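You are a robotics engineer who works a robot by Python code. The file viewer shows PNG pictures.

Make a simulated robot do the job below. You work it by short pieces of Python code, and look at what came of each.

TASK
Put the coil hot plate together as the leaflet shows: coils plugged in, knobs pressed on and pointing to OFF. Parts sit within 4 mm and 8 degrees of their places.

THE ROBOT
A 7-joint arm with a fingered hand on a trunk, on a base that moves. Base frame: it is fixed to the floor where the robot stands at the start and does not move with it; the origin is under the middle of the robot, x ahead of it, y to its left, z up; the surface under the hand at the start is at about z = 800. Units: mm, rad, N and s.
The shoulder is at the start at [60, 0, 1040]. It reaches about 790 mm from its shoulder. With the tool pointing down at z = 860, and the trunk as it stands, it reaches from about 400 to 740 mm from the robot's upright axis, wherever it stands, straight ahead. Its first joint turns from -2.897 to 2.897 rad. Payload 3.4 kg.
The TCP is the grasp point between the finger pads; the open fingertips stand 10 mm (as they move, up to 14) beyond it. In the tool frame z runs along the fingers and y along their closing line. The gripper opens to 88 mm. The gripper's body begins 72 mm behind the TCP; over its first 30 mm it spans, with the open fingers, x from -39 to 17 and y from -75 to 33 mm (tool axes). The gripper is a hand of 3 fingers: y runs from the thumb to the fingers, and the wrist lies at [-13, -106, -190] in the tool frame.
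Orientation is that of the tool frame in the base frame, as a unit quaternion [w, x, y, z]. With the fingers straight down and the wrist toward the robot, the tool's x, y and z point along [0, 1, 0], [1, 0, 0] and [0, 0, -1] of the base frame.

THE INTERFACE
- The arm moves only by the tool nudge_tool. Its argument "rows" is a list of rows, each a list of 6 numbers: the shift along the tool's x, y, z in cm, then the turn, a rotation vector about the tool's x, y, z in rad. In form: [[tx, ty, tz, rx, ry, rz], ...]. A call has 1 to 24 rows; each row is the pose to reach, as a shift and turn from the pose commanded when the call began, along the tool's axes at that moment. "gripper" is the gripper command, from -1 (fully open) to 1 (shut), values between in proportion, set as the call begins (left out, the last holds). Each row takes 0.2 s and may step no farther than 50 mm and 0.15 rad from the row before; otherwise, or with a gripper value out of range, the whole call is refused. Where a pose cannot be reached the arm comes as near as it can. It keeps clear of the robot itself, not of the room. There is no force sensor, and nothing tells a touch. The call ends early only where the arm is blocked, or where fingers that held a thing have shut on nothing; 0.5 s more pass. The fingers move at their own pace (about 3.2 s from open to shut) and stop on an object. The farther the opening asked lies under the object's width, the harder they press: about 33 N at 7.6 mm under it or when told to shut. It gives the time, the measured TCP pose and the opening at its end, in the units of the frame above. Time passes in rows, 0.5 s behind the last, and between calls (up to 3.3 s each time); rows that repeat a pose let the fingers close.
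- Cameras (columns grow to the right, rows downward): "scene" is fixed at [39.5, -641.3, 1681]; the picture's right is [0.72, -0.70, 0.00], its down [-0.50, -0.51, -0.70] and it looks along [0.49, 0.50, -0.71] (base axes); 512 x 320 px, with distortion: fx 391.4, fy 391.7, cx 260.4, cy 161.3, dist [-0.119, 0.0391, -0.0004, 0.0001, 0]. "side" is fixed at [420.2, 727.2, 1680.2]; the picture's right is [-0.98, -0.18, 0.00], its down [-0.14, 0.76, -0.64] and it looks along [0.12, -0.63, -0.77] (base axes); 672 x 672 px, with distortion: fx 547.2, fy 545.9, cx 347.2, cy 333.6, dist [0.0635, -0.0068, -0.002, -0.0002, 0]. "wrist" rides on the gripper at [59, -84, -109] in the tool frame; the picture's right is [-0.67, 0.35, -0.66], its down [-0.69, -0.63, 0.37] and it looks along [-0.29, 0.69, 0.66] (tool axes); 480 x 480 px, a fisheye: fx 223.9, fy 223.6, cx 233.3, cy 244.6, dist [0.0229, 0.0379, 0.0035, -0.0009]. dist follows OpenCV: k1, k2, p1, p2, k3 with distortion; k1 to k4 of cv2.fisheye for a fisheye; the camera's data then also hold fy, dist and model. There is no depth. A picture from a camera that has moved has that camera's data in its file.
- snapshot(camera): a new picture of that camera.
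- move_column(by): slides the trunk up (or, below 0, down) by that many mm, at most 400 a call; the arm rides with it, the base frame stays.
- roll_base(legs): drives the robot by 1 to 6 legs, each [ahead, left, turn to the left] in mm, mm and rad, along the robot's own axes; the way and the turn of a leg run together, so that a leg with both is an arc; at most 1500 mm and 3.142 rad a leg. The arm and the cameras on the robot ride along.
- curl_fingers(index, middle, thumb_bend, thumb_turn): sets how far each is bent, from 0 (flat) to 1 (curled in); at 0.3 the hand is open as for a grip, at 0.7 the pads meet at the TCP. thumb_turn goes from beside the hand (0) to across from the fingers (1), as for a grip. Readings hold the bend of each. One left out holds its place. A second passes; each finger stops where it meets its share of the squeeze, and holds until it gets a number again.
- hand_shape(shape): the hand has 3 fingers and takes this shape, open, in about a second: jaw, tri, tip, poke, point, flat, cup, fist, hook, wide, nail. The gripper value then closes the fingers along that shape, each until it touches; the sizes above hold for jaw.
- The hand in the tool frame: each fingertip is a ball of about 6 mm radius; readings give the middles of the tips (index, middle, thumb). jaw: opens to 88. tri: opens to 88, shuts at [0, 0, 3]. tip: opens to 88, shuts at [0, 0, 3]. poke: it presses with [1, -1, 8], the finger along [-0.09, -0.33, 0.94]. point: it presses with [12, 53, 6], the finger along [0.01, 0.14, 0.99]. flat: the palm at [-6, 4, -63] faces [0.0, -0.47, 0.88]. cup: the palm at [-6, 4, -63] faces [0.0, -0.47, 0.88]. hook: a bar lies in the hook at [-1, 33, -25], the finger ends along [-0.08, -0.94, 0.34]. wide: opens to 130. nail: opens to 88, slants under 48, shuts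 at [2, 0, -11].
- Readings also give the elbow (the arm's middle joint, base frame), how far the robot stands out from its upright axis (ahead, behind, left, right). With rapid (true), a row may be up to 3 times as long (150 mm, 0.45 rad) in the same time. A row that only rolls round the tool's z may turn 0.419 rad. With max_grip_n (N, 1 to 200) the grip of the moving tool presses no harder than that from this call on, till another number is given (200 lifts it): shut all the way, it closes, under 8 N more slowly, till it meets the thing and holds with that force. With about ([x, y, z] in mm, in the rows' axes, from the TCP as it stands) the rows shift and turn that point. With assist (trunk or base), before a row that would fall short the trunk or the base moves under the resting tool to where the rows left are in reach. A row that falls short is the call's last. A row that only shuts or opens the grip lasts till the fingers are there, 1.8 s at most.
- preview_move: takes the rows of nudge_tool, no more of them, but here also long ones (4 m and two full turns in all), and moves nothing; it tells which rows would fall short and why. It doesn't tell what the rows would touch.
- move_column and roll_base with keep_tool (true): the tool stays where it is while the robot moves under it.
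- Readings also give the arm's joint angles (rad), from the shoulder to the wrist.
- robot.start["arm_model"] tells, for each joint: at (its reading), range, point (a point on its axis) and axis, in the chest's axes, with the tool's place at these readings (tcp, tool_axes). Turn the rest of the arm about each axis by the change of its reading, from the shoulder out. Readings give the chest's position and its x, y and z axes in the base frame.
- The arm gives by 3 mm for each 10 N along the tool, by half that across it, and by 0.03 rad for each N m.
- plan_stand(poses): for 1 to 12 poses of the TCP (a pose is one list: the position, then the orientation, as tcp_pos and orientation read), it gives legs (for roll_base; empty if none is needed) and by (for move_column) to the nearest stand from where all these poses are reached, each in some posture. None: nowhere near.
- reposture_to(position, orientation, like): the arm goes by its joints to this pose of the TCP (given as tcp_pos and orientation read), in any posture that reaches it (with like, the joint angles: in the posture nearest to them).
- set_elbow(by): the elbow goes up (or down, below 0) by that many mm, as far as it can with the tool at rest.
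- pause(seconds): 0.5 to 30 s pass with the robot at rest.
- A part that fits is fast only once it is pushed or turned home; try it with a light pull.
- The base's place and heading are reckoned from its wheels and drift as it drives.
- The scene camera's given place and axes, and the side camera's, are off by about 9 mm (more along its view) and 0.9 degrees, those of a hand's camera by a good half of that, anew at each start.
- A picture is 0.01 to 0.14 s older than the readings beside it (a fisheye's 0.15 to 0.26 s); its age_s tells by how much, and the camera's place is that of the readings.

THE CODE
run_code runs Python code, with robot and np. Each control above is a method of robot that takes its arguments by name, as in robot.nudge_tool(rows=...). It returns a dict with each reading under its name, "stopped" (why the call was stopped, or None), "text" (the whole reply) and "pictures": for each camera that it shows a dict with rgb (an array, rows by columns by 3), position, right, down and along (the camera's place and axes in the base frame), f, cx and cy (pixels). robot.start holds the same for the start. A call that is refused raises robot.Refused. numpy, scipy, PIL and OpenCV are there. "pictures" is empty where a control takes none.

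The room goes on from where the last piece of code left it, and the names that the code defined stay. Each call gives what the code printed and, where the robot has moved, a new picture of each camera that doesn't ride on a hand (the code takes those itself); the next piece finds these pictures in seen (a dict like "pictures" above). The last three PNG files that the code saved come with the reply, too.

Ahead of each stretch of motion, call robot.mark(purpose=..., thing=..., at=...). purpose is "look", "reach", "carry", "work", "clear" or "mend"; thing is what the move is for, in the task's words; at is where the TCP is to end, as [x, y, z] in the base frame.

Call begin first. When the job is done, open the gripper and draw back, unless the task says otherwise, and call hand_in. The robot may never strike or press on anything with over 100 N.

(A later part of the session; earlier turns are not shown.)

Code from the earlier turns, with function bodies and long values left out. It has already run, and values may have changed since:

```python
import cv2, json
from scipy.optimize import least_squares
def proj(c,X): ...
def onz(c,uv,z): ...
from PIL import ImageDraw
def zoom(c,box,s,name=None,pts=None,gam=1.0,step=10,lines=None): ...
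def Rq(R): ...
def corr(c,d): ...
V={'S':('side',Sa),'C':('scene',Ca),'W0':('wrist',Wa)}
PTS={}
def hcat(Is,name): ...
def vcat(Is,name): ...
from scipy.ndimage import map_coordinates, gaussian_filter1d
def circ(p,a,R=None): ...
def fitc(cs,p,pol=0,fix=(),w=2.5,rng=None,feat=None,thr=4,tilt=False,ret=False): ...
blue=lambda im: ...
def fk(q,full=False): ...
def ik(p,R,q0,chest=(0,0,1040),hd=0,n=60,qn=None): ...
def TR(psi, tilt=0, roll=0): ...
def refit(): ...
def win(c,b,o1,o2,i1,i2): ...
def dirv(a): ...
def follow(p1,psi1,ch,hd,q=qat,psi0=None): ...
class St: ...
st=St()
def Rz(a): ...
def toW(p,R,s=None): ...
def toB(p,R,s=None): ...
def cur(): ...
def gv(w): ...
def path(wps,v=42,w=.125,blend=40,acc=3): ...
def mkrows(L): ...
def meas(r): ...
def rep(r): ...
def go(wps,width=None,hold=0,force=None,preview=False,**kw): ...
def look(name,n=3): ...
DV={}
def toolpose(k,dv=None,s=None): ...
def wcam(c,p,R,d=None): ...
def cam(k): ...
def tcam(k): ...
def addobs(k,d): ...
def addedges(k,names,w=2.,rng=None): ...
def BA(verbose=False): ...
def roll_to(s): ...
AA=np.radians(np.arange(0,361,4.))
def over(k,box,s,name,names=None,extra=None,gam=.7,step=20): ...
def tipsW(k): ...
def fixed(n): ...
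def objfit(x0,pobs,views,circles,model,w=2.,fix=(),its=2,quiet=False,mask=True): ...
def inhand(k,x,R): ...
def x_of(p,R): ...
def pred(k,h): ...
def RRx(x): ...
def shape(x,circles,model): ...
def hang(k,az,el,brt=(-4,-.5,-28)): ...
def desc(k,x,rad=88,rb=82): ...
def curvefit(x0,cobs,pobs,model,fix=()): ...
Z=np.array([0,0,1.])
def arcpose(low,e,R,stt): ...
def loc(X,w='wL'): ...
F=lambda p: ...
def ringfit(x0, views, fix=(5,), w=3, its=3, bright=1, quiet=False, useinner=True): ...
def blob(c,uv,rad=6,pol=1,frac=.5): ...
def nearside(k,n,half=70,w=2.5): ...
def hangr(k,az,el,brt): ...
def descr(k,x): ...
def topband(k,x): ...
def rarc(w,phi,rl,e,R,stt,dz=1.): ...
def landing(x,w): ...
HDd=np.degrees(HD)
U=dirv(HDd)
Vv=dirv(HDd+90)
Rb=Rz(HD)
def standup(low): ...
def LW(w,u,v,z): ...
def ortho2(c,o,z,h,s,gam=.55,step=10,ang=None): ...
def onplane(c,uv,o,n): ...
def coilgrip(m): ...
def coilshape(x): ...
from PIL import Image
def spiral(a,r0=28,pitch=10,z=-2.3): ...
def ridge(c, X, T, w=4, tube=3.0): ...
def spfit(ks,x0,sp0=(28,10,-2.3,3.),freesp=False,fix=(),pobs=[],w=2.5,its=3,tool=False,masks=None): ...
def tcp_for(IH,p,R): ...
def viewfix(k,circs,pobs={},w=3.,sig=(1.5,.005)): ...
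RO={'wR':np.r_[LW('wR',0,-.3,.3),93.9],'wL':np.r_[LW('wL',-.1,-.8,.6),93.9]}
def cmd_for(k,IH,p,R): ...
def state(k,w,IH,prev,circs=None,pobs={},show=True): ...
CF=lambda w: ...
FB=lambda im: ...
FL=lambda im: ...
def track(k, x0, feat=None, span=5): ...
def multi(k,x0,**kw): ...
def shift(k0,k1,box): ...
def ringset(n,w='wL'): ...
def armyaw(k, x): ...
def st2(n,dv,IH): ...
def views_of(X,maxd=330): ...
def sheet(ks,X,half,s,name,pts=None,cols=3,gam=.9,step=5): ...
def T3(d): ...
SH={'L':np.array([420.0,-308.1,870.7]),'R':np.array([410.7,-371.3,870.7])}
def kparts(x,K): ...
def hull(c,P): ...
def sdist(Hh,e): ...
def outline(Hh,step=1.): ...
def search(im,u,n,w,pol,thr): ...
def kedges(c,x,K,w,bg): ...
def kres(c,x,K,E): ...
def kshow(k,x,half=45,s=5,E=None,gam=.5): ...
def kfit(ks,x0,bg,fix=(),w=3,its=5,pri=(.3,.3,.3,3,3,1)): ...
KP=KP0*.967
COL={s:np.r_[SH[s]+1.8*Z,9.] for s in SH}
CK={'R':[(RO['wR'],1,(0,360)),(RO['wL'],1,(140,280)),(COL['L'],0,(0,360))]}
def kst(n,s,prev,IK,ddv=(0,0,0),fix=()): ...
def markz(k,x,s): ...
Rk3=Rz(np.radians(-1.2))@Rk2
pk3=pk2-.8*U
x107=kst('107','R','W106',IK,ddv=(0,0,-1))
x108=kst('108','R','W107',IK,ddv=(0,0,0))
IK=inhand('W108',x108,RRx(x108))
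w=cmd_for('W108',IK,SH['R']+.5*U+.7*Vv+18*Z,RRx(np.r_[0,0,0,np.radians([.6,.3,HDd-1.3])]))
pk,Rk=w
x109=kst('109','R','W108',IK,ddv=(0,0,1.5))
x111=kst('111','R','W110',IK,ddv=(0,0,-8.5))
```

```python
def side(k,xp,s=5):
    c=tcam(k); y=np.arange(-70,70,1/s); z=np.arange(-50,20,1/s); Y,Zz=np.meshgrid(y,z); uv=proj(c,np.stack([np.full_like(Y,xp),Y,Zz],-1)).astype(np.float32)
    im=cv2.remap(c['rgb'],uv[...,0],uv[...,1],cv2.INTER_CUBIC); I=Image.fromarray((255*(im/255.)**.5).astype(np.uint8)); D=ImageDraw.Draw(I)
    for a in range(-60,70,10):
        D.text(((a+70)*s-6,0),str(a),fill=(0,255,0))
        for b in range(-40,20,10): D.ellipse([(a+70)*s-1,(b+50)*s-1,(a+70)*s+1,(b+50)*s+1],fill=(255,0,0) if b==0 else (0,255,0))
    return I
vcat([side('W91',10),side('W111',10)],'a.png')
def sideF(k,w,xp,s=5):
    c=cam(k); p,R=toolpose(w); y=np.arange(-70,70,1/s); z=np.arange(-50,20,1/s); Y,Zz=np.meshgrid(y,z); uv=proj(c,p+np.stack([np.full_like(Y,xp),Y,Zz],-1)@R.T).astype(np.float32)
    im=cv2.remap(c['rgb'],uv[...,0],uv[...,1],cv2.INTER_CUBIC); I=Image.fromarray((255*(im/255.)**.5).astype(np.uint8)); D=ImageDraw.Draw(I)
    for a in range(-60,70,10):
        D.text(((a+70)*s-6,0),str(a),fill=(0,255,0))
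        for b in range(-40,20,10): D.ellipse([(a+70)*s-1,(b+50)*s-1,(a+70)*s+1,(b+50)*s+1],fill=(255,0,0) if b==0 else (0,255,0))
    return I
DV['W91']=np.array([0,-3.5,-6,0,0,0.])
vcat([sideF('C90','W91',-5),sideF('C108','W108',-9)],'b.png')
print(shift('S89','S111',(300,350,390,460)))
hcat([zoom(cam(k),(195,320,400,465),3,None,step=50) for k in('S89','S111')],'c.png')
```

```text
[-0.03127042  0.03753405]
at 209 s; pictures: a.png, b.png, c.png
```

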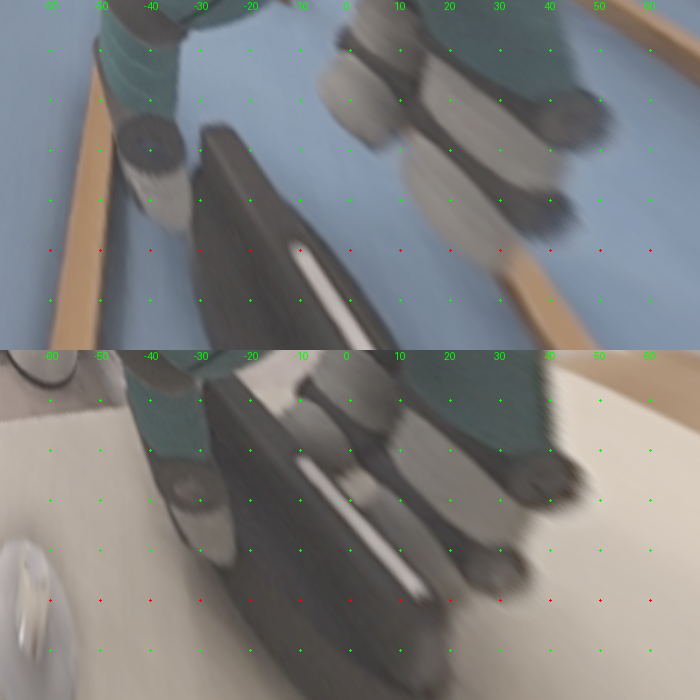

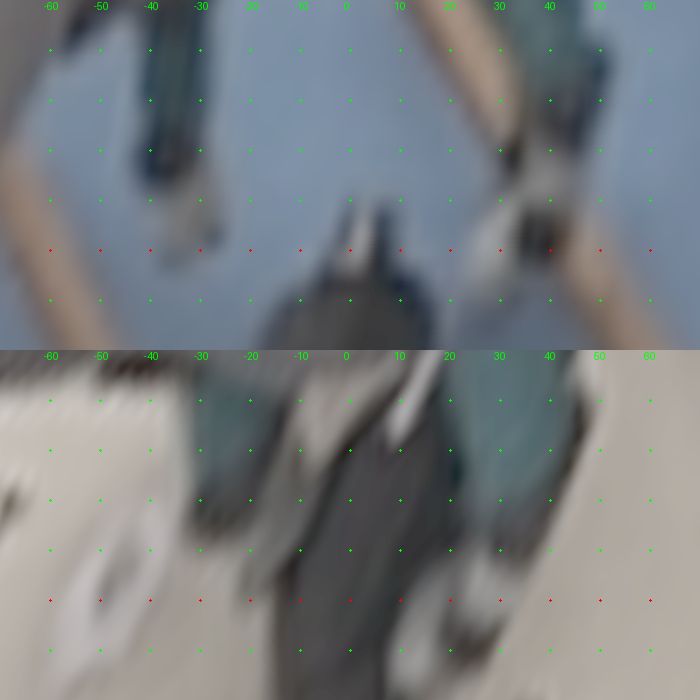

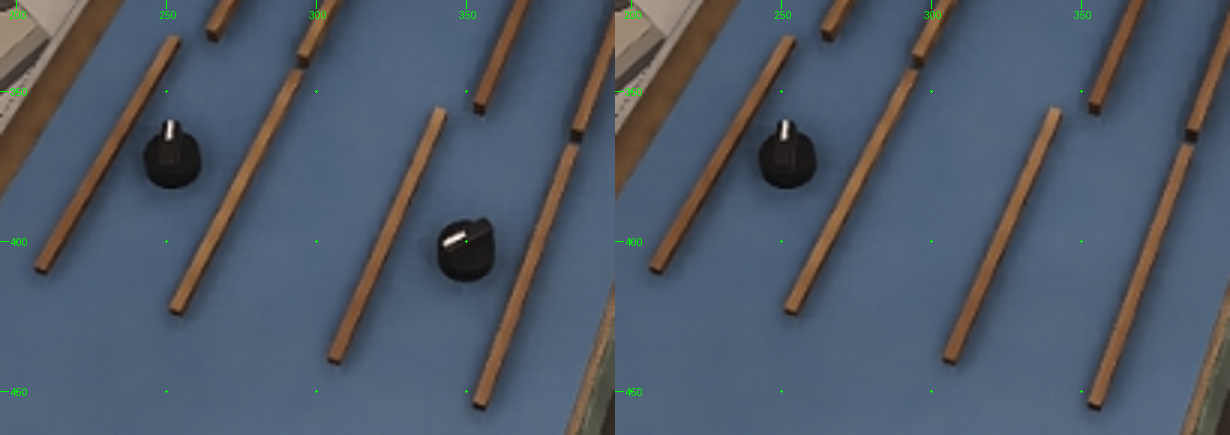

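```python
psB=-25; RB=TR(psB); kB=np.array([711.3,167.3,807.7]); gBk=kB+13.3*Z-1.5*RB[:,1]+1*RB[:,0]
p,R=cur()
wps=[(p+55*Z+10*Vv,R),(gBk+115*Z-40*Vv-25*U,RB),(gBk+34*Z,RB)]
go(wps+[(gBk,RB)],preview=True)
robot.mark(purpose='clear',thing='knob',at=F(p+30*Z))
L=[toB(p+b*Z,R) for b in(-2,-2,-2,-1,3,10,19,30)]
r=robot.nudge_tool(rows=mkrows(L),gripper=gv(42)); st.p,st.R=L[-1]; rep(r)
look('W112'); DV['W112']=DV['W108'].copy(); viewfix('W112',CK['R'],sig=(2,.006),w=4)
x112=kfit(['W112'],x111,'plate'); markz('W112',x112,'R'); kshow('W112',x112,50,6,gam=.5).save('b.png')
robot.mark(purpose='reach',thing='knob',at=F(gBk))
go(wps,v=42,blend=35,hold=2)
look('W113'); fixed('113')
xkB=np.r_[kB,0,0,np.radians(-78)]
kshow('W113',xkB,60,7).save('a.png')
```

```text
20 every row is in reach
fingertips at the last pose, as now bent (base frame): [[734.0, 158.0, 816.0], [726.0, 145.0, 816.0], [695.0, 169.0, 817.0]]
t 211.4 stop None cmdW [ 411.1 -370.9  919.1] meas-cmd [ 0.8  1.  -1.9] [-0.002 -0.005 -0.002] w 42.2 tips [[5.1, 27.0, 4.0], [-8.9, 27.2, 3.3], [-1.0, -27.7, 1.5]] q [0.983, 0.117, 0.593, 2.271, -1.183, 0.726, 1.951] chest [81.3, -88.8, 1040.4]
dv [-0.7 -1.1 -4. ] [0.0083 0.0041 0.0025] pts [] med 0.2 [120, 30, 69]
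kfit [ 411.6 -370.5  875.4] [ 0.7  0.8 -8.7] med 0.11 {'W112': [129, 49]}
W112 bottom z 3.31 side 1.07 yaw -7.3
t 215.4 stop None cmdW [710.4 168.8 855. ] meas-cmd [ 0.4 -1.  -2.7] [-0.001  0.002 -0.003] w 42.2 tips [[5.1, 27.0, 4.0], [-8.9, 27.2, 3.3], [-0.3, -28.3, 2.5]] q [-0.405, 1.262, 0.81, 0.784, -1.459, 1.182, 1.471] chest [83.8, -87.7, 1039.2]
at 215 s; pictures: scene, side, b.png, a.png
```

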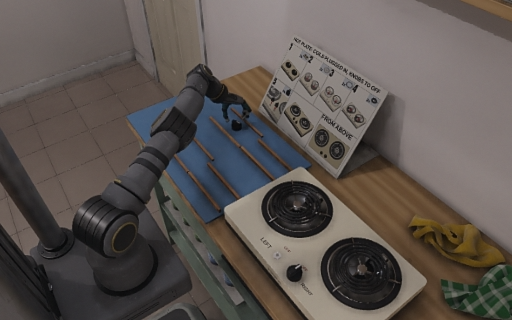

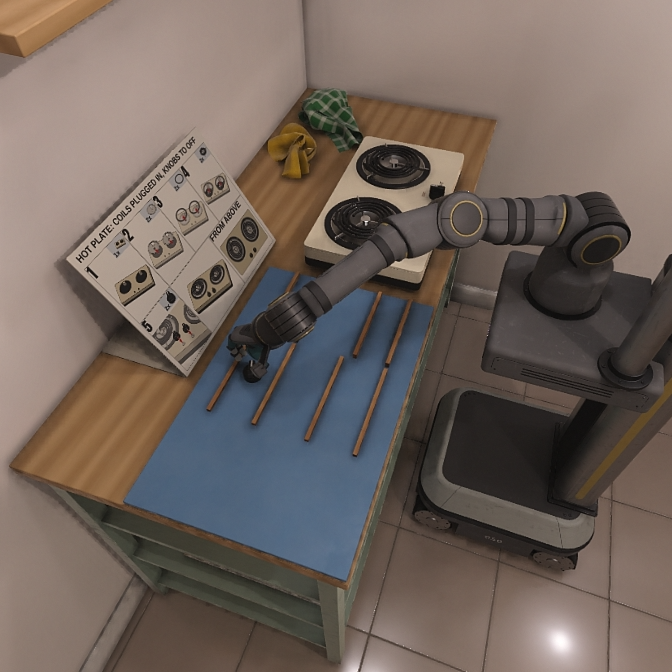

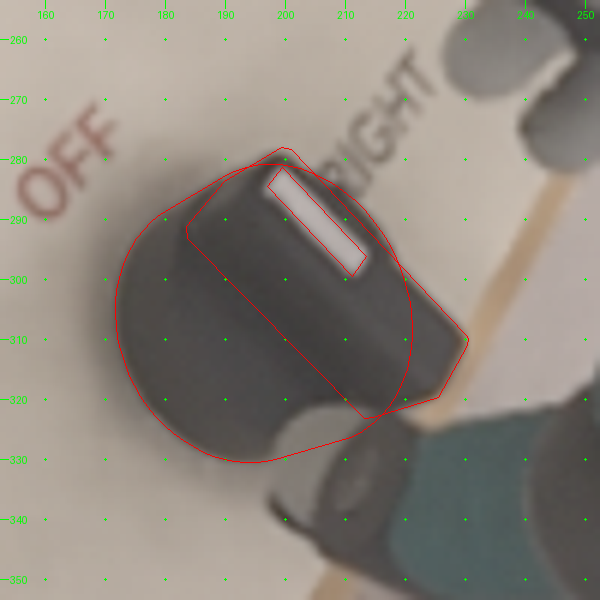

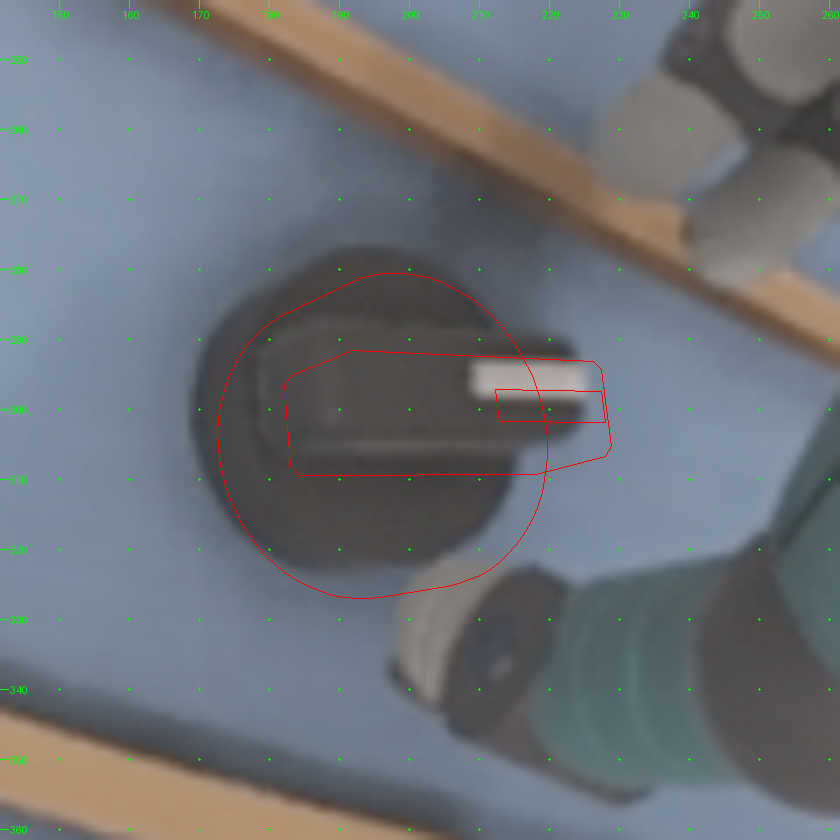

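```python
look('W114')
c=cam('W114'); x=xkB.copy(); m=kparts(x,KP)[2].mean(0); x[:3]+=np.ravel(onz(c,np.array([217,296.]),m[2]+1))-m
x114=kfit(['W114'],x,'mat',fix=(3,4),pri=(.1,.1,.1,3,3,1)); print(inhand('W114',x114,RRx(x114))[0])
kshow('W114',x114,60,7).save('a.png')
over('W114',(0,0,480,480),2,'b.png',names=[])
hcat([zoom(cam(k),(283,257,309,285),11,None,gam=.6,step=5) for k in('C106','C107','C111','C113')],'c.png')
```

```text
kfit [713.1 171.5 808.7] [  0.    0.  -78.6] med 0.1 {'W114': [148, 39]}
[ 3.54711814  1.36869606 46.34829162]
at 215 s; pictures: a.png, b.png, c.png
```

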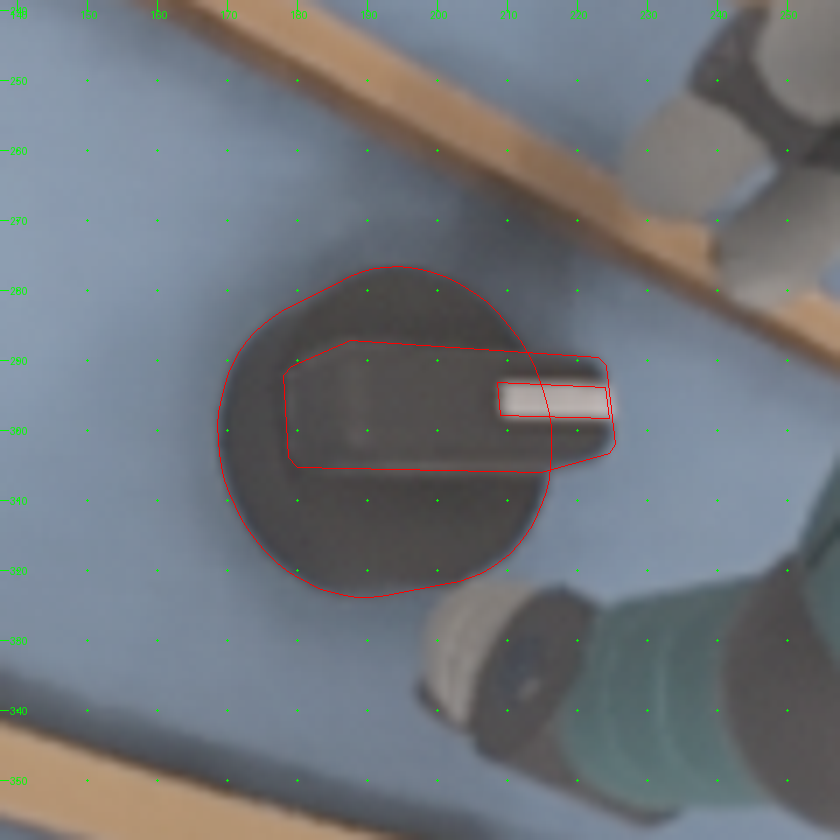

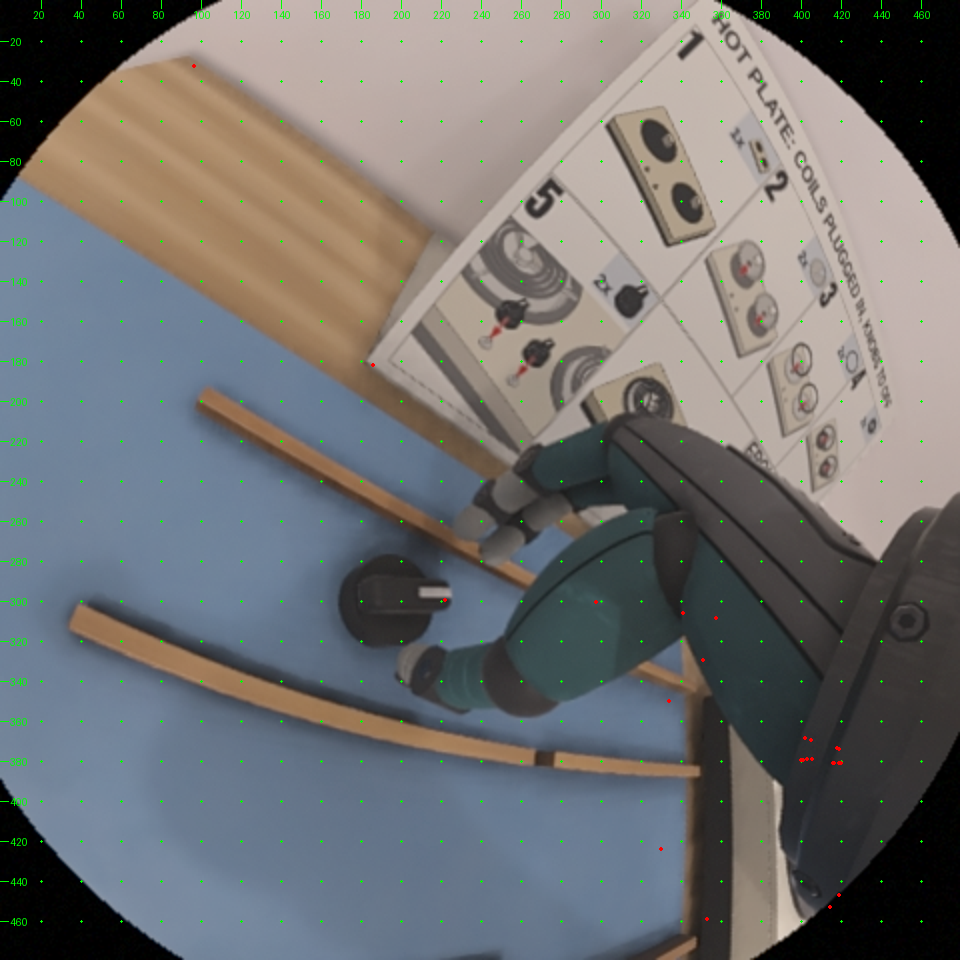

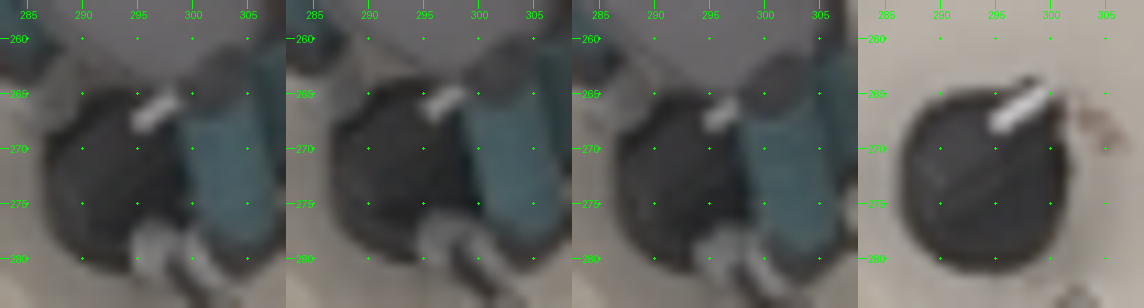

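```python
ih=inhand('W114',x114,RRx(x114))[0]
gBk=cur()[0]+RB@(ih-[-.8,1.0,12.8])
robot.mark(purpose='reach',thing='knob',at=F(gBk))
go([(gBk+22*Z,RB),(gBk,RB)],v=11,blend=4,acc=2,hold=2)
look('W115')
def seed(k,x,dz=0):
    c=cam(k); m=kparts(x,KP)[2].mean(0); u=proj(c,m); im=cv2.GaussianBlur(c['rgb'].astype(np.float32).mean(2),(0,0),1); best=None; Hh=hull(c,kparts(x,KP)[2]); P,N=outline(Hh)
    for du in np.arange(-7,7.1,.5):
        for dv in np.arange(-7,7.1,.5):
            g=lambda Q:map_coordinates(im,(Q+[du,dv])[:,::-1].T,order=1).mean(); sc=g(P-1.5*N)-g(P+1.5*N)
            if best is None or sc>best[0]: best=(sc,u+[du,dv])
    y=np.array(x); y[:3]+=np.ravel(onz(c,best[1],m[2]+dz))-m; return y
x115=kfit(['W115'],seed('W115',x114),'mat',fix=(3,4),pri=(.1,.1,.1,3,3,1)); print(inhand('W115',x115,RRx(x115))[0])
kshow('W115',x115,60,7).save('a.png')
```

```text
t 217.4 stop None cmdW [712.5 172.6 821.5] meas-cmd [-0.3  0.6 -2.6] [-0.002 -0.001 -0.003] w 42.2 tips [[5.1, 27.0, 4.0], [-8.9, 27.2, 3.3], [-0.3, -28.3, 2.5]] q [-0.449, 1.347, 0.775, 0.705, -1.47, 1.141, 1.48] chest [83.8, -87.7, 1039.1]
kfit [713.4 164.2 805.7] [  0.    0.  -77.5] med 0.28 {'W115': [96, 24]}
[-7.24069734  4.35687331 15.72220242]
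at 217 s; pictures: scene, side, a.png
```

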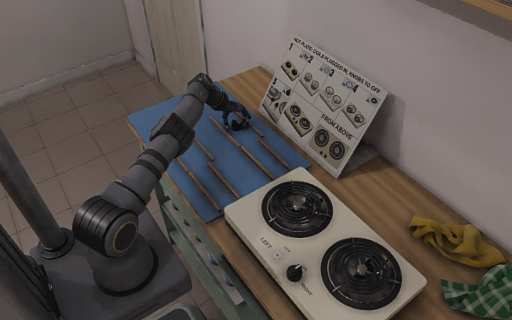

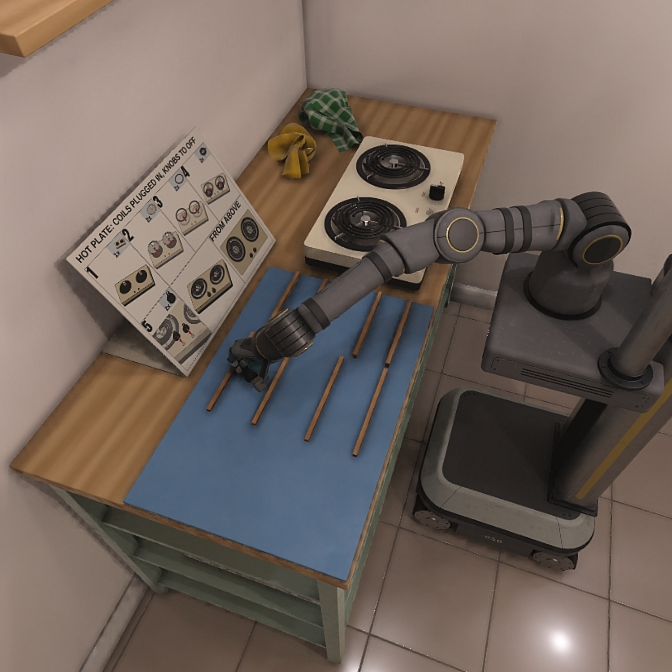

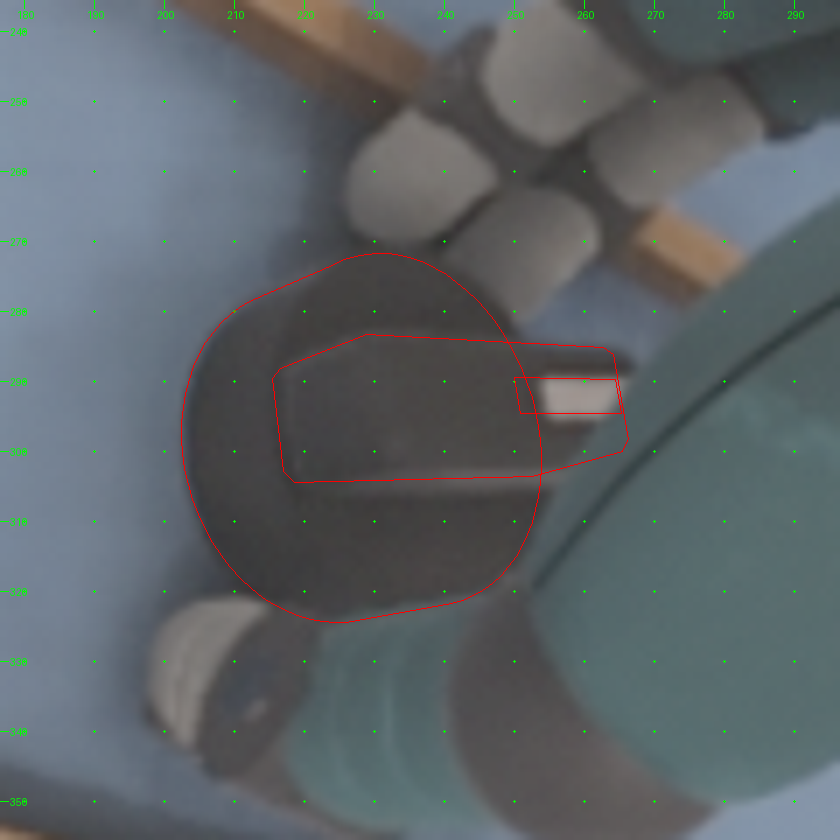

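```python
kedges0=kedges
def teal(c):
    im=cv2.GaussianBlur(c['rgb'].astype(np.float32),(0,0),1); return cv2.dilate(((im[...,1]>1.22*im[...,0])&(im[...,2]<1.17*im[...,1])).astype(np.uint8),np.ones((5,5),np.uint8))
def kedges(c,x,K,w,bg):
    a,b=kedges0(c,x,K,w,bg)
    if c['model']!='fisheye': return a,b
    im=cv2.GaussianBlur(c['rgb'].astype(np.float32),(0,0),1); m=((im[...,1]>1.22*im[...,0])&(im[...,2]<1.17*im[...,1])).astype(np.uint8)
    m=cv2.dilate(cv2.morphologyEx(m,cv2.MORPH_OPEN,np.ones((5,5),np.uint8)),np.ones((7,7),np.uint8))
    f=lambda e:e[m[e[:,1].round().astype(int),e[:,0].round().astype(int)]==0]
    return f(a),f(b)
c=cam('W115'); x=x114.copy(); m=kparts(x,KP)[2][:2].mean(0); x[:3]+=np.ravel(onz(c,np.array([254,292.3]),m[2]))-m
x115=kfit(['W115'],x,'mat',fix=(3,4),pri=(.1,.1,.1,3,3,1)); print(inhand('W115',x115,RRx(x115))[0])
kshow('W115',x115,60,7,E=kedges(c,x115,KP,1.5,'mat')).save('a.png')
```

```text
kfit [709.8 169.4 814.2] [  0.    0.  -78.1] med 0.2 {'W115': [66, 19]}
[-4.02144791 -1.09687737  7.25951288]
at 217 s; pictures: a.png
```

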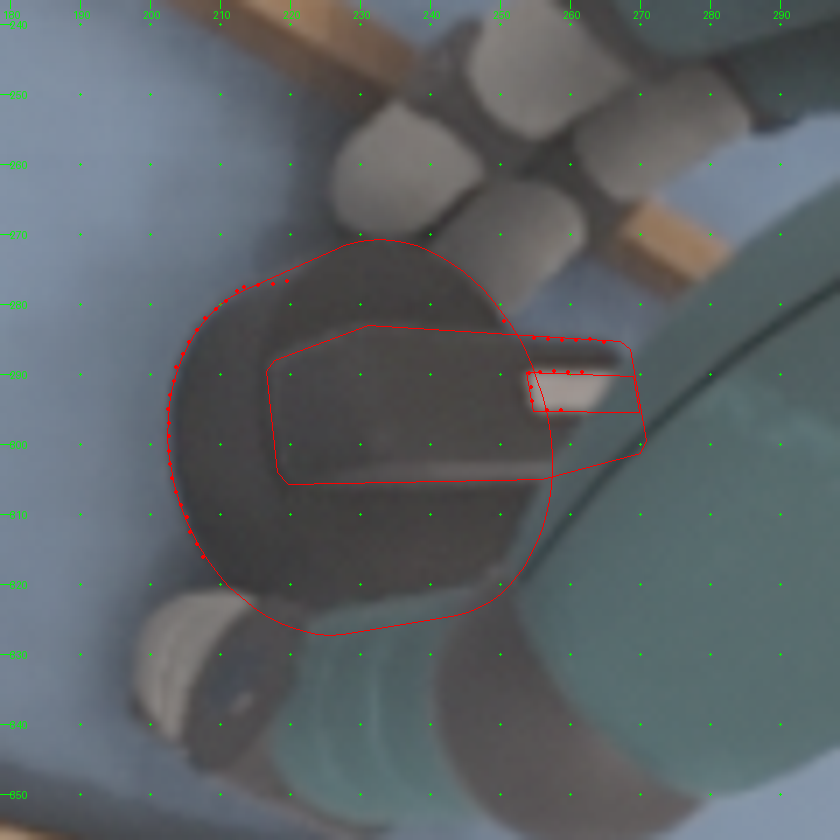

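```python
look('W116')
c0=cam('W114'); Q=[np.ravel(onz(c0,np.array(u,float),818.2)) for u in((100,197),(37.5,307),(267,378),(348,385))]+[PTS['lf2'],PTS['tabc']]
S=Image.new('RGB',(6*224,448))
for j,k in enumerate(('W114','W116')):
    for i,X in enumerate(Q):
        u,v=proj(cam(k),X).round().astype(int); S.paste(zoom(cam(k),(u-14,v-14,u+14,v+14),8,None,gam=.7,step=5),(224*i,224*j))
S.save('a.png')
```

```text
at 217 s; pictures: a.png
```

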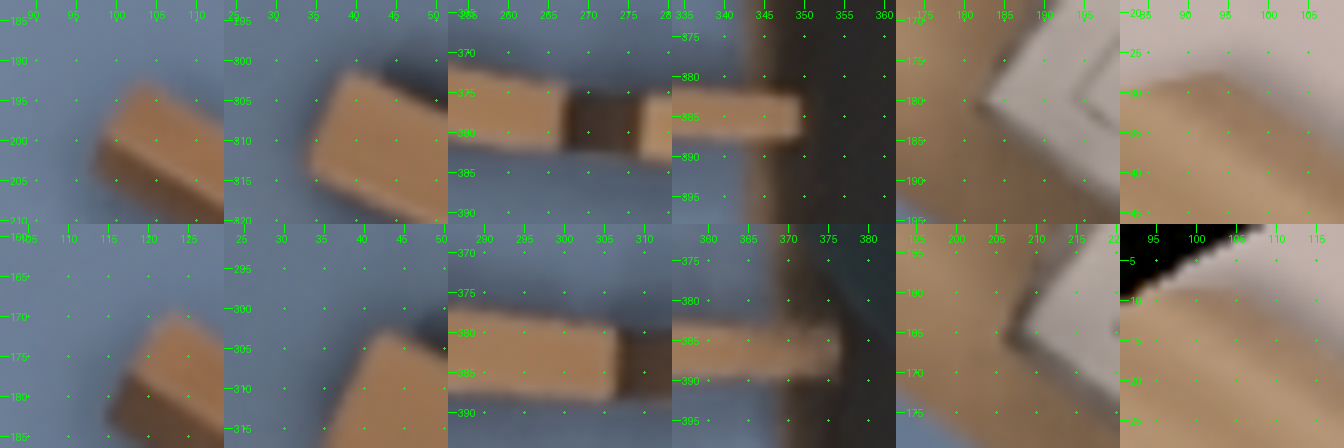

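```python
ob={'W114':[(98.2,199.3),(40,301),(267,378),(349.5,385),(182.7,180),(94.7,27.5),(208.8,295.7)],'W116':[(117.7,176.7),(42.3,302.3),(306.6,384.2),(376.5,386.2),(206.4,165.3),(102.5,8.5),(254,292.3)]}
zs=[818.2,818.2,818.2,823.8]
def f(y):
    X=np.vstack([np.c_[y[12:20].reshape(4,2),zs],PTS['lf2'],PTS['tabc'],np.r_[y[20:22],807.7+KP[5]+.3]]); r=[]
    for i,k in enumerate(ob):
        d=y[6*i:6*i+6]; r+=[((proj(wcam(V[k][1],*toolpose(k,d)),X)-ob[k])/np.array([.3,.4,.3,.3,.6,.8,.3])[:,None]).ravel(),(d-[0,0,-2,0,0,0])/np.repeat([3,.01],3)]
    return np.concatenate(r+[(y[20:22]-[711.5,166.4])/1.])
y0=np.r_[np.zeros(12),np.array(Q[:4])[:,:2].ravel(),711.5,166.4]
s=least_squares(f,y0,x_scale='jac'); print(s.x.round(3),s.fun.round(1))
DV['W116']=s.x[6:12]
x116=kfit(['W116'],np.r_[s.x[20:22]+[-.2,.9],807.9,0,0,np.radians(-78.3)],'mat',fix=(2,3,4)); print(inhand('W116',x116,RRx(x116))[0])
```

```text
[   0.013   -2.419    1.731   -0.015    0.009   -0.009    2.479   -0.28    -3.745   -0.014   -0.005   -0.009  762.855  259.343  684.386  271.005  652.022
   83.28   623.393 -108.875  713.471  166.044] [ 0.4  0.6 -0.4 -0.6 -0.8  0.4  0.5 -0.  -0.2 -0.7 -1.   0.2  0.8 -0.1  0.  -0.8  1.2 -1.5  0.9 -0.9 -0.3 -0.5  0.3  0.4  0.9 -0.4 -0.6  0.1  1.6 -1.4  0.5
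  1.9 -1.   0.5  0.8 -0.1 -0.6 -1.4 -0.5 -0.9  2.  -0.4]
kfit [713.2 167.2 807.9] [  0.    0.  -77.7] med 0.11 {'W116': [66, 22]}
[-4.90822184  0.42614669  9.86957388]
at 217 s; pictures: none, as the robot has not moved
```

```python
gBk2=gBk-4.2*RB[:,0]+3.6*Z+.5*RB[:,1]
robot.mark(purpose='reach',thing='knob',at=F(gBk2))
go([(gBk2,RB)],v=3.5,acc=1,hold=1)
look('W117'); DV['W117']=DV['W116']+[0,0,-.7,0,0,0]
x117=kfit(['W117'],x116,'mat',fix=(2,3,4),w=4); ih=inhand('W117',x117,RRx(x117))[0]; print(ih)
y=kfit(['W117'],x117,'mat',fix=(3,4),pri=(.1,.1,.1,3,3,1)); print(inhand('W117',y,RRx(y))[0])
kshow('W117',x117,60,7).save('a.png')
```

```text
t 218.3 stop None cmdW [711.2 168.6 825.1] meas-cmd [ 1.7 -0.3 -2.8] [-0.003 -0.003 -0.004] w 42.2 tips [[5.1, 27.0, 4.0], [-8.9, 27.2, 3.3], [-0.3, -28.3, 2.5]] q [-0.422, 1.316, 0.773, 0.761, -1.468, 1.136, 1.497] chest [83.8, -87.7, 1039.1]
kfit [712.5 167.4 807.9] [  0.    0.  -77.9] med 0.2 {'W117': [96, 35]}
[-0.79656239 -0.88601684 12.70975541]
kfit [712.1 168.3 809.2] [  0.    0.  -78.1] med 0.11 {'W117': [96, 36]}
[-0.25491405 -1.63622208 11.44486565]
at 218 s; pictures: scene, side, a.png
```

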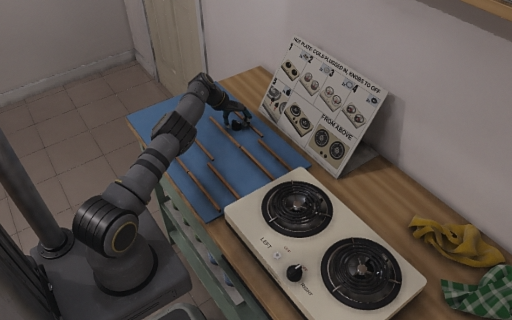

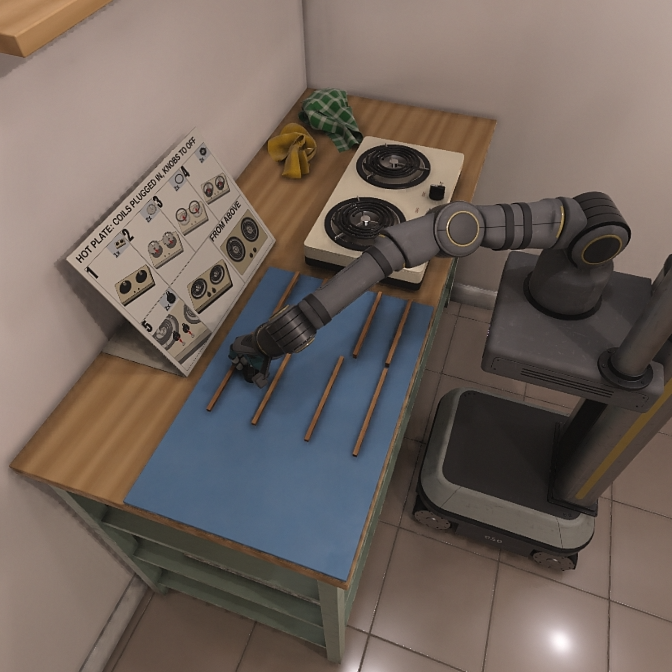

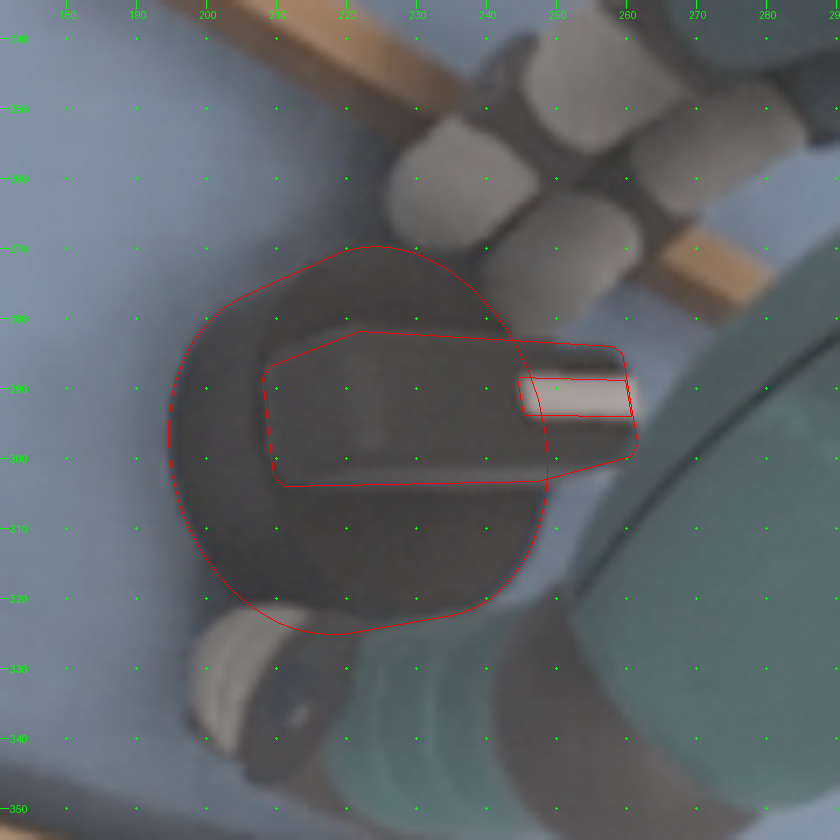

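```python
gBk3=gBk2+.7*Z
robot.mark(purpose='reach',thing='knob',at=F(gBk3))
go([(gBk3,RB)],width=0,force=25,v=3.5,acc=1,hold=3)
look('W118'); DV['W118']=DV['W117'].copy()
x118=kfit(['W118'],y,'mat',w=3); IK=inhand('W118',x118,RRx(x118)); print(IK[0]); T=(tipsW('W118')-x118[:3])@RRx(x118); print(T[:,2],np.hypot(T[:,0],T[:,1]))
kshow('W118',x118,60,7).save('a.png')
ph,Rh=tcp_for(IK,SH['L']+26*Z,Rb); p0=cur()[0]
wps=[(p0+40*Z-5*U,RB),(np.r_[p0[:2]-35*Vv[:2]-30*U[:2],932],RB),(np.r_[ph[:2]+20*Vv[:2]+8*U[:2],936],Rh),(ph,Rh)]
go(wps+[(ph-30*Z,Rh)],preview=True)
```

```text
t 220.0 stop None cmdW [711.2 168.6 825.8] meas-cmd [ 0.7 -0.8 -0.3] [-0.003  0.    -0.004] w 25.2 tips [[4.3, 18.3, 3.1], [-9.0, 17.6, 3.4], [-0.1, -21.3, 1.8]] q [-0.421, 1.312, 0.775, 0.763, -1.466, 1.138, 1.496] chest [83.9, -87.7, 1039.1]
kfit [711.3 169.8 809.1] [  1.    1.6 -81.3] med 0.19 {'W118': [86, 38]}
[ 0.77407617 -3.01721069 12.18050045]
[9.89608434 9.76531951 9.63166675] [21.24567282 22.41289059 18.70855898]
18 every row is in reach
fingertips at the last pose, as now bent (base frame): [[433.0, -297.0, 875.0], [443.0, -306.0, 875.0], [410.0, -329.0, 874.0]]
at 220 s; pictures: scene, side, a.png
```

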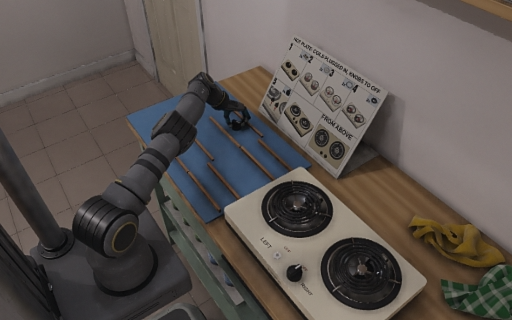

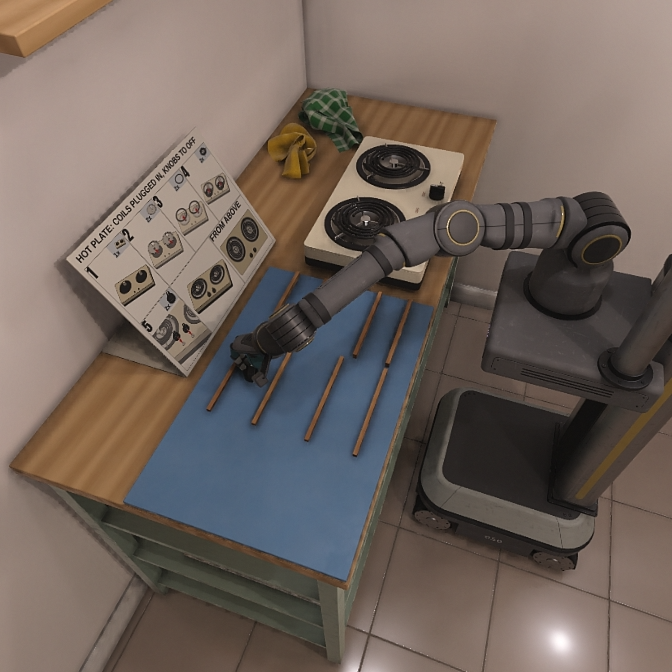

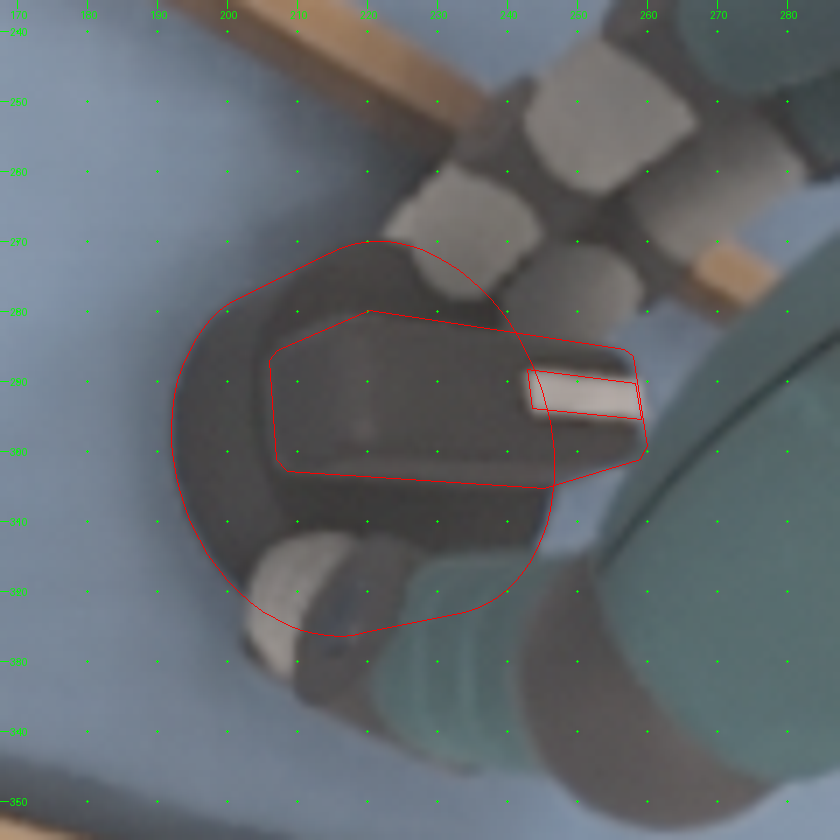

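```python
look('W119'); fixed('119'); DV['W119']=DV['W118'].copy()
hcat([zoom(cam(k),(185,235,275,345),5,None,gam=.45,step=10,pts=proj(cam(k),tipsW(k))) for k in('W111','W117','W119')],'a.png')
hcat([zoom(cam(k),(218,98,256,138),12,None,gam=.5,step=10) for k in('C113','C119')],'b.png')
print(robot.snapshot(camera='wrist')['text'])
S=Image.new('RGB',(6*224,448))
for j,k in enumerate(('W117','W119')):
    for i,X in enumerate(Q):
        u,v=proj(cam(k),X).round().astype(int); S.paste(zoom(cam(k),(u-14,v-14,u+14,v+14),8,None,gam=.7,step=5),(224*i,224*j))
S.save('c.png')
```

```text
taken
at 220 s; pictures: a.png, b.png, c.png
```

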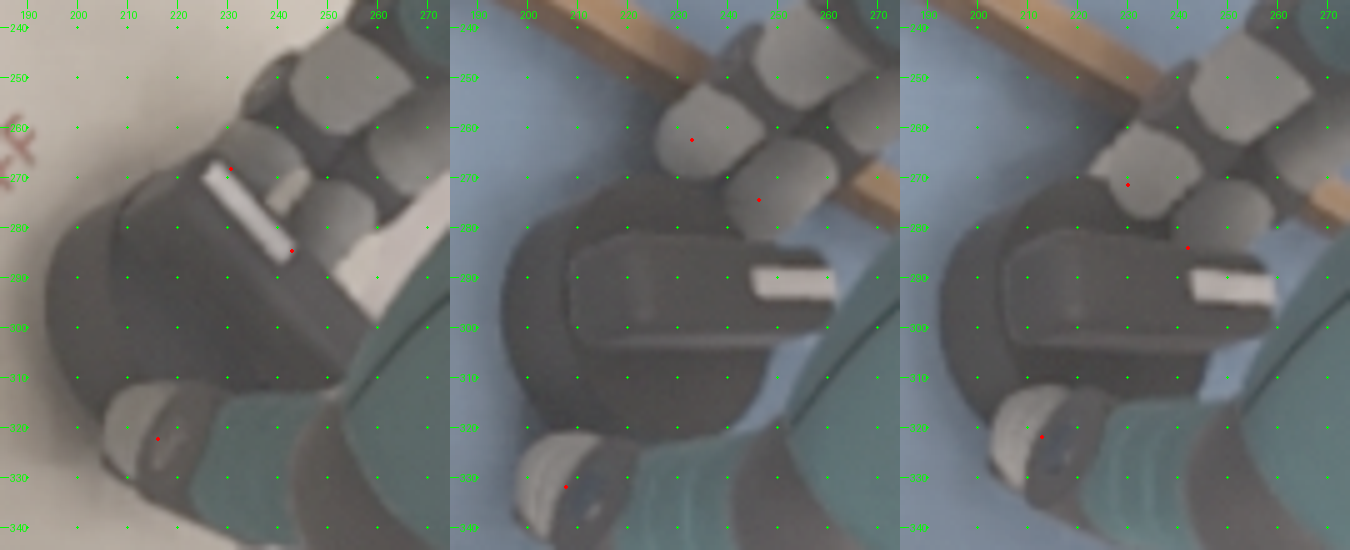

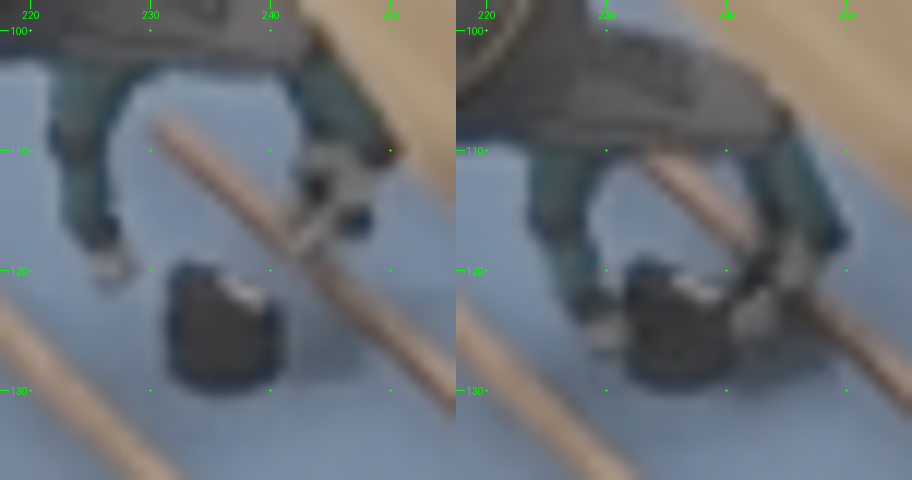

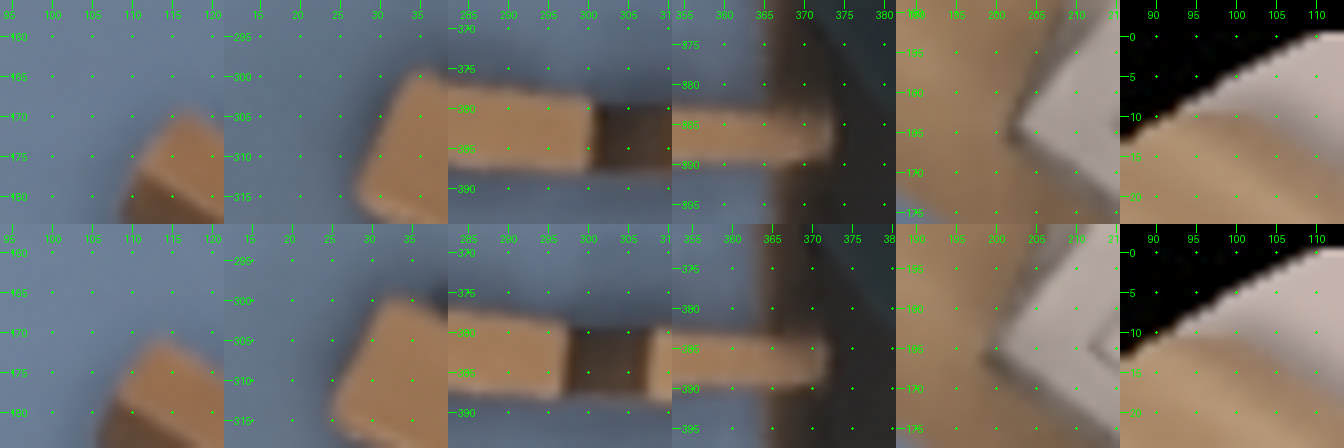

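```python
robot.mark(purpose='carry',thing='knob',at=F(ph-24*Z))
go([(p0+14*Z,RB)],v=8,acc=1)
look('W120'); DV['W120']=DV['W118'].copy()
x120=kfit(['W120'],pred('W120',IK),'mat',w=3); IK2=inhand('W120',x120,RRx(x120)); print(IK2[0]); kshow('W120',x120,60,7).save('c.png')
if np.linalg.norm(IK2[0]-IK[0])<3 and st.last['grip_width']>20:
    IK=IK2; ph,Rh=tcp_for(IK,SH['L']+26*Z,Rb)
    wps=[(np.r_[p0[:2]-35*Vv[:2]-30*U[:2],932],RB),(np.r_[ph[:2]+20*Vv[:2]+8*U[:2],936],Rh),(ph,Rh)]
    go(wps,v=36,blend=30,acc=4,hold=2)
    look('W121'); fixed('121')
    over('W121',(0,0,480,480),2,'a.png',names=[],extra=np.vstack([circ(RO['wR'],AA),circ(RO['wL'],AA),circ(COL['L'],AA[::5])]))
    kshow('W121',pred('W121',IK),60,7).save('b.png')
```

```text
t 220.9 stop None cmdW [711.2 168.6 839.8] meas-cmd [ 1.1 -1.3 -2.4] [-0.003  0.    -0.004] w 24.2 tips [[3.1, 18.2, 3.1], [-9.1, 16.5, 2.1], [-0.1, -21.3, 1.8]] q [-0.415, 1.286, 0.78, 0.773, -1.452, 1.154, 1.484] chest [83.8, -87.7, 1039.1]
kfit [710.8 169.4 822.8] [  0.8   2.6 -83.2] med 0.11 {'W120': [75, 37]}
[ 0.17372929 -3.264019   12.42862876]
t 226.6 stop None cmdW [ 421.9 -306.5  909.3] meas-cmd [ 2.2  0.9 -2.7] [-0.003  0.001 -0.005] w 21.8 tips [[6.7, 18.3, 3.9], [-8.5, 17.2, 2.8], [0.1, -20.6, 1.7]] q [1.899, 1.517, 1.696, 1.948, -0.897, 1.264, -1.012] chest [82.4, -88.7, 1039.5]
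at 227 s; pictures: scene, side, c.png, a.png, b.png
```

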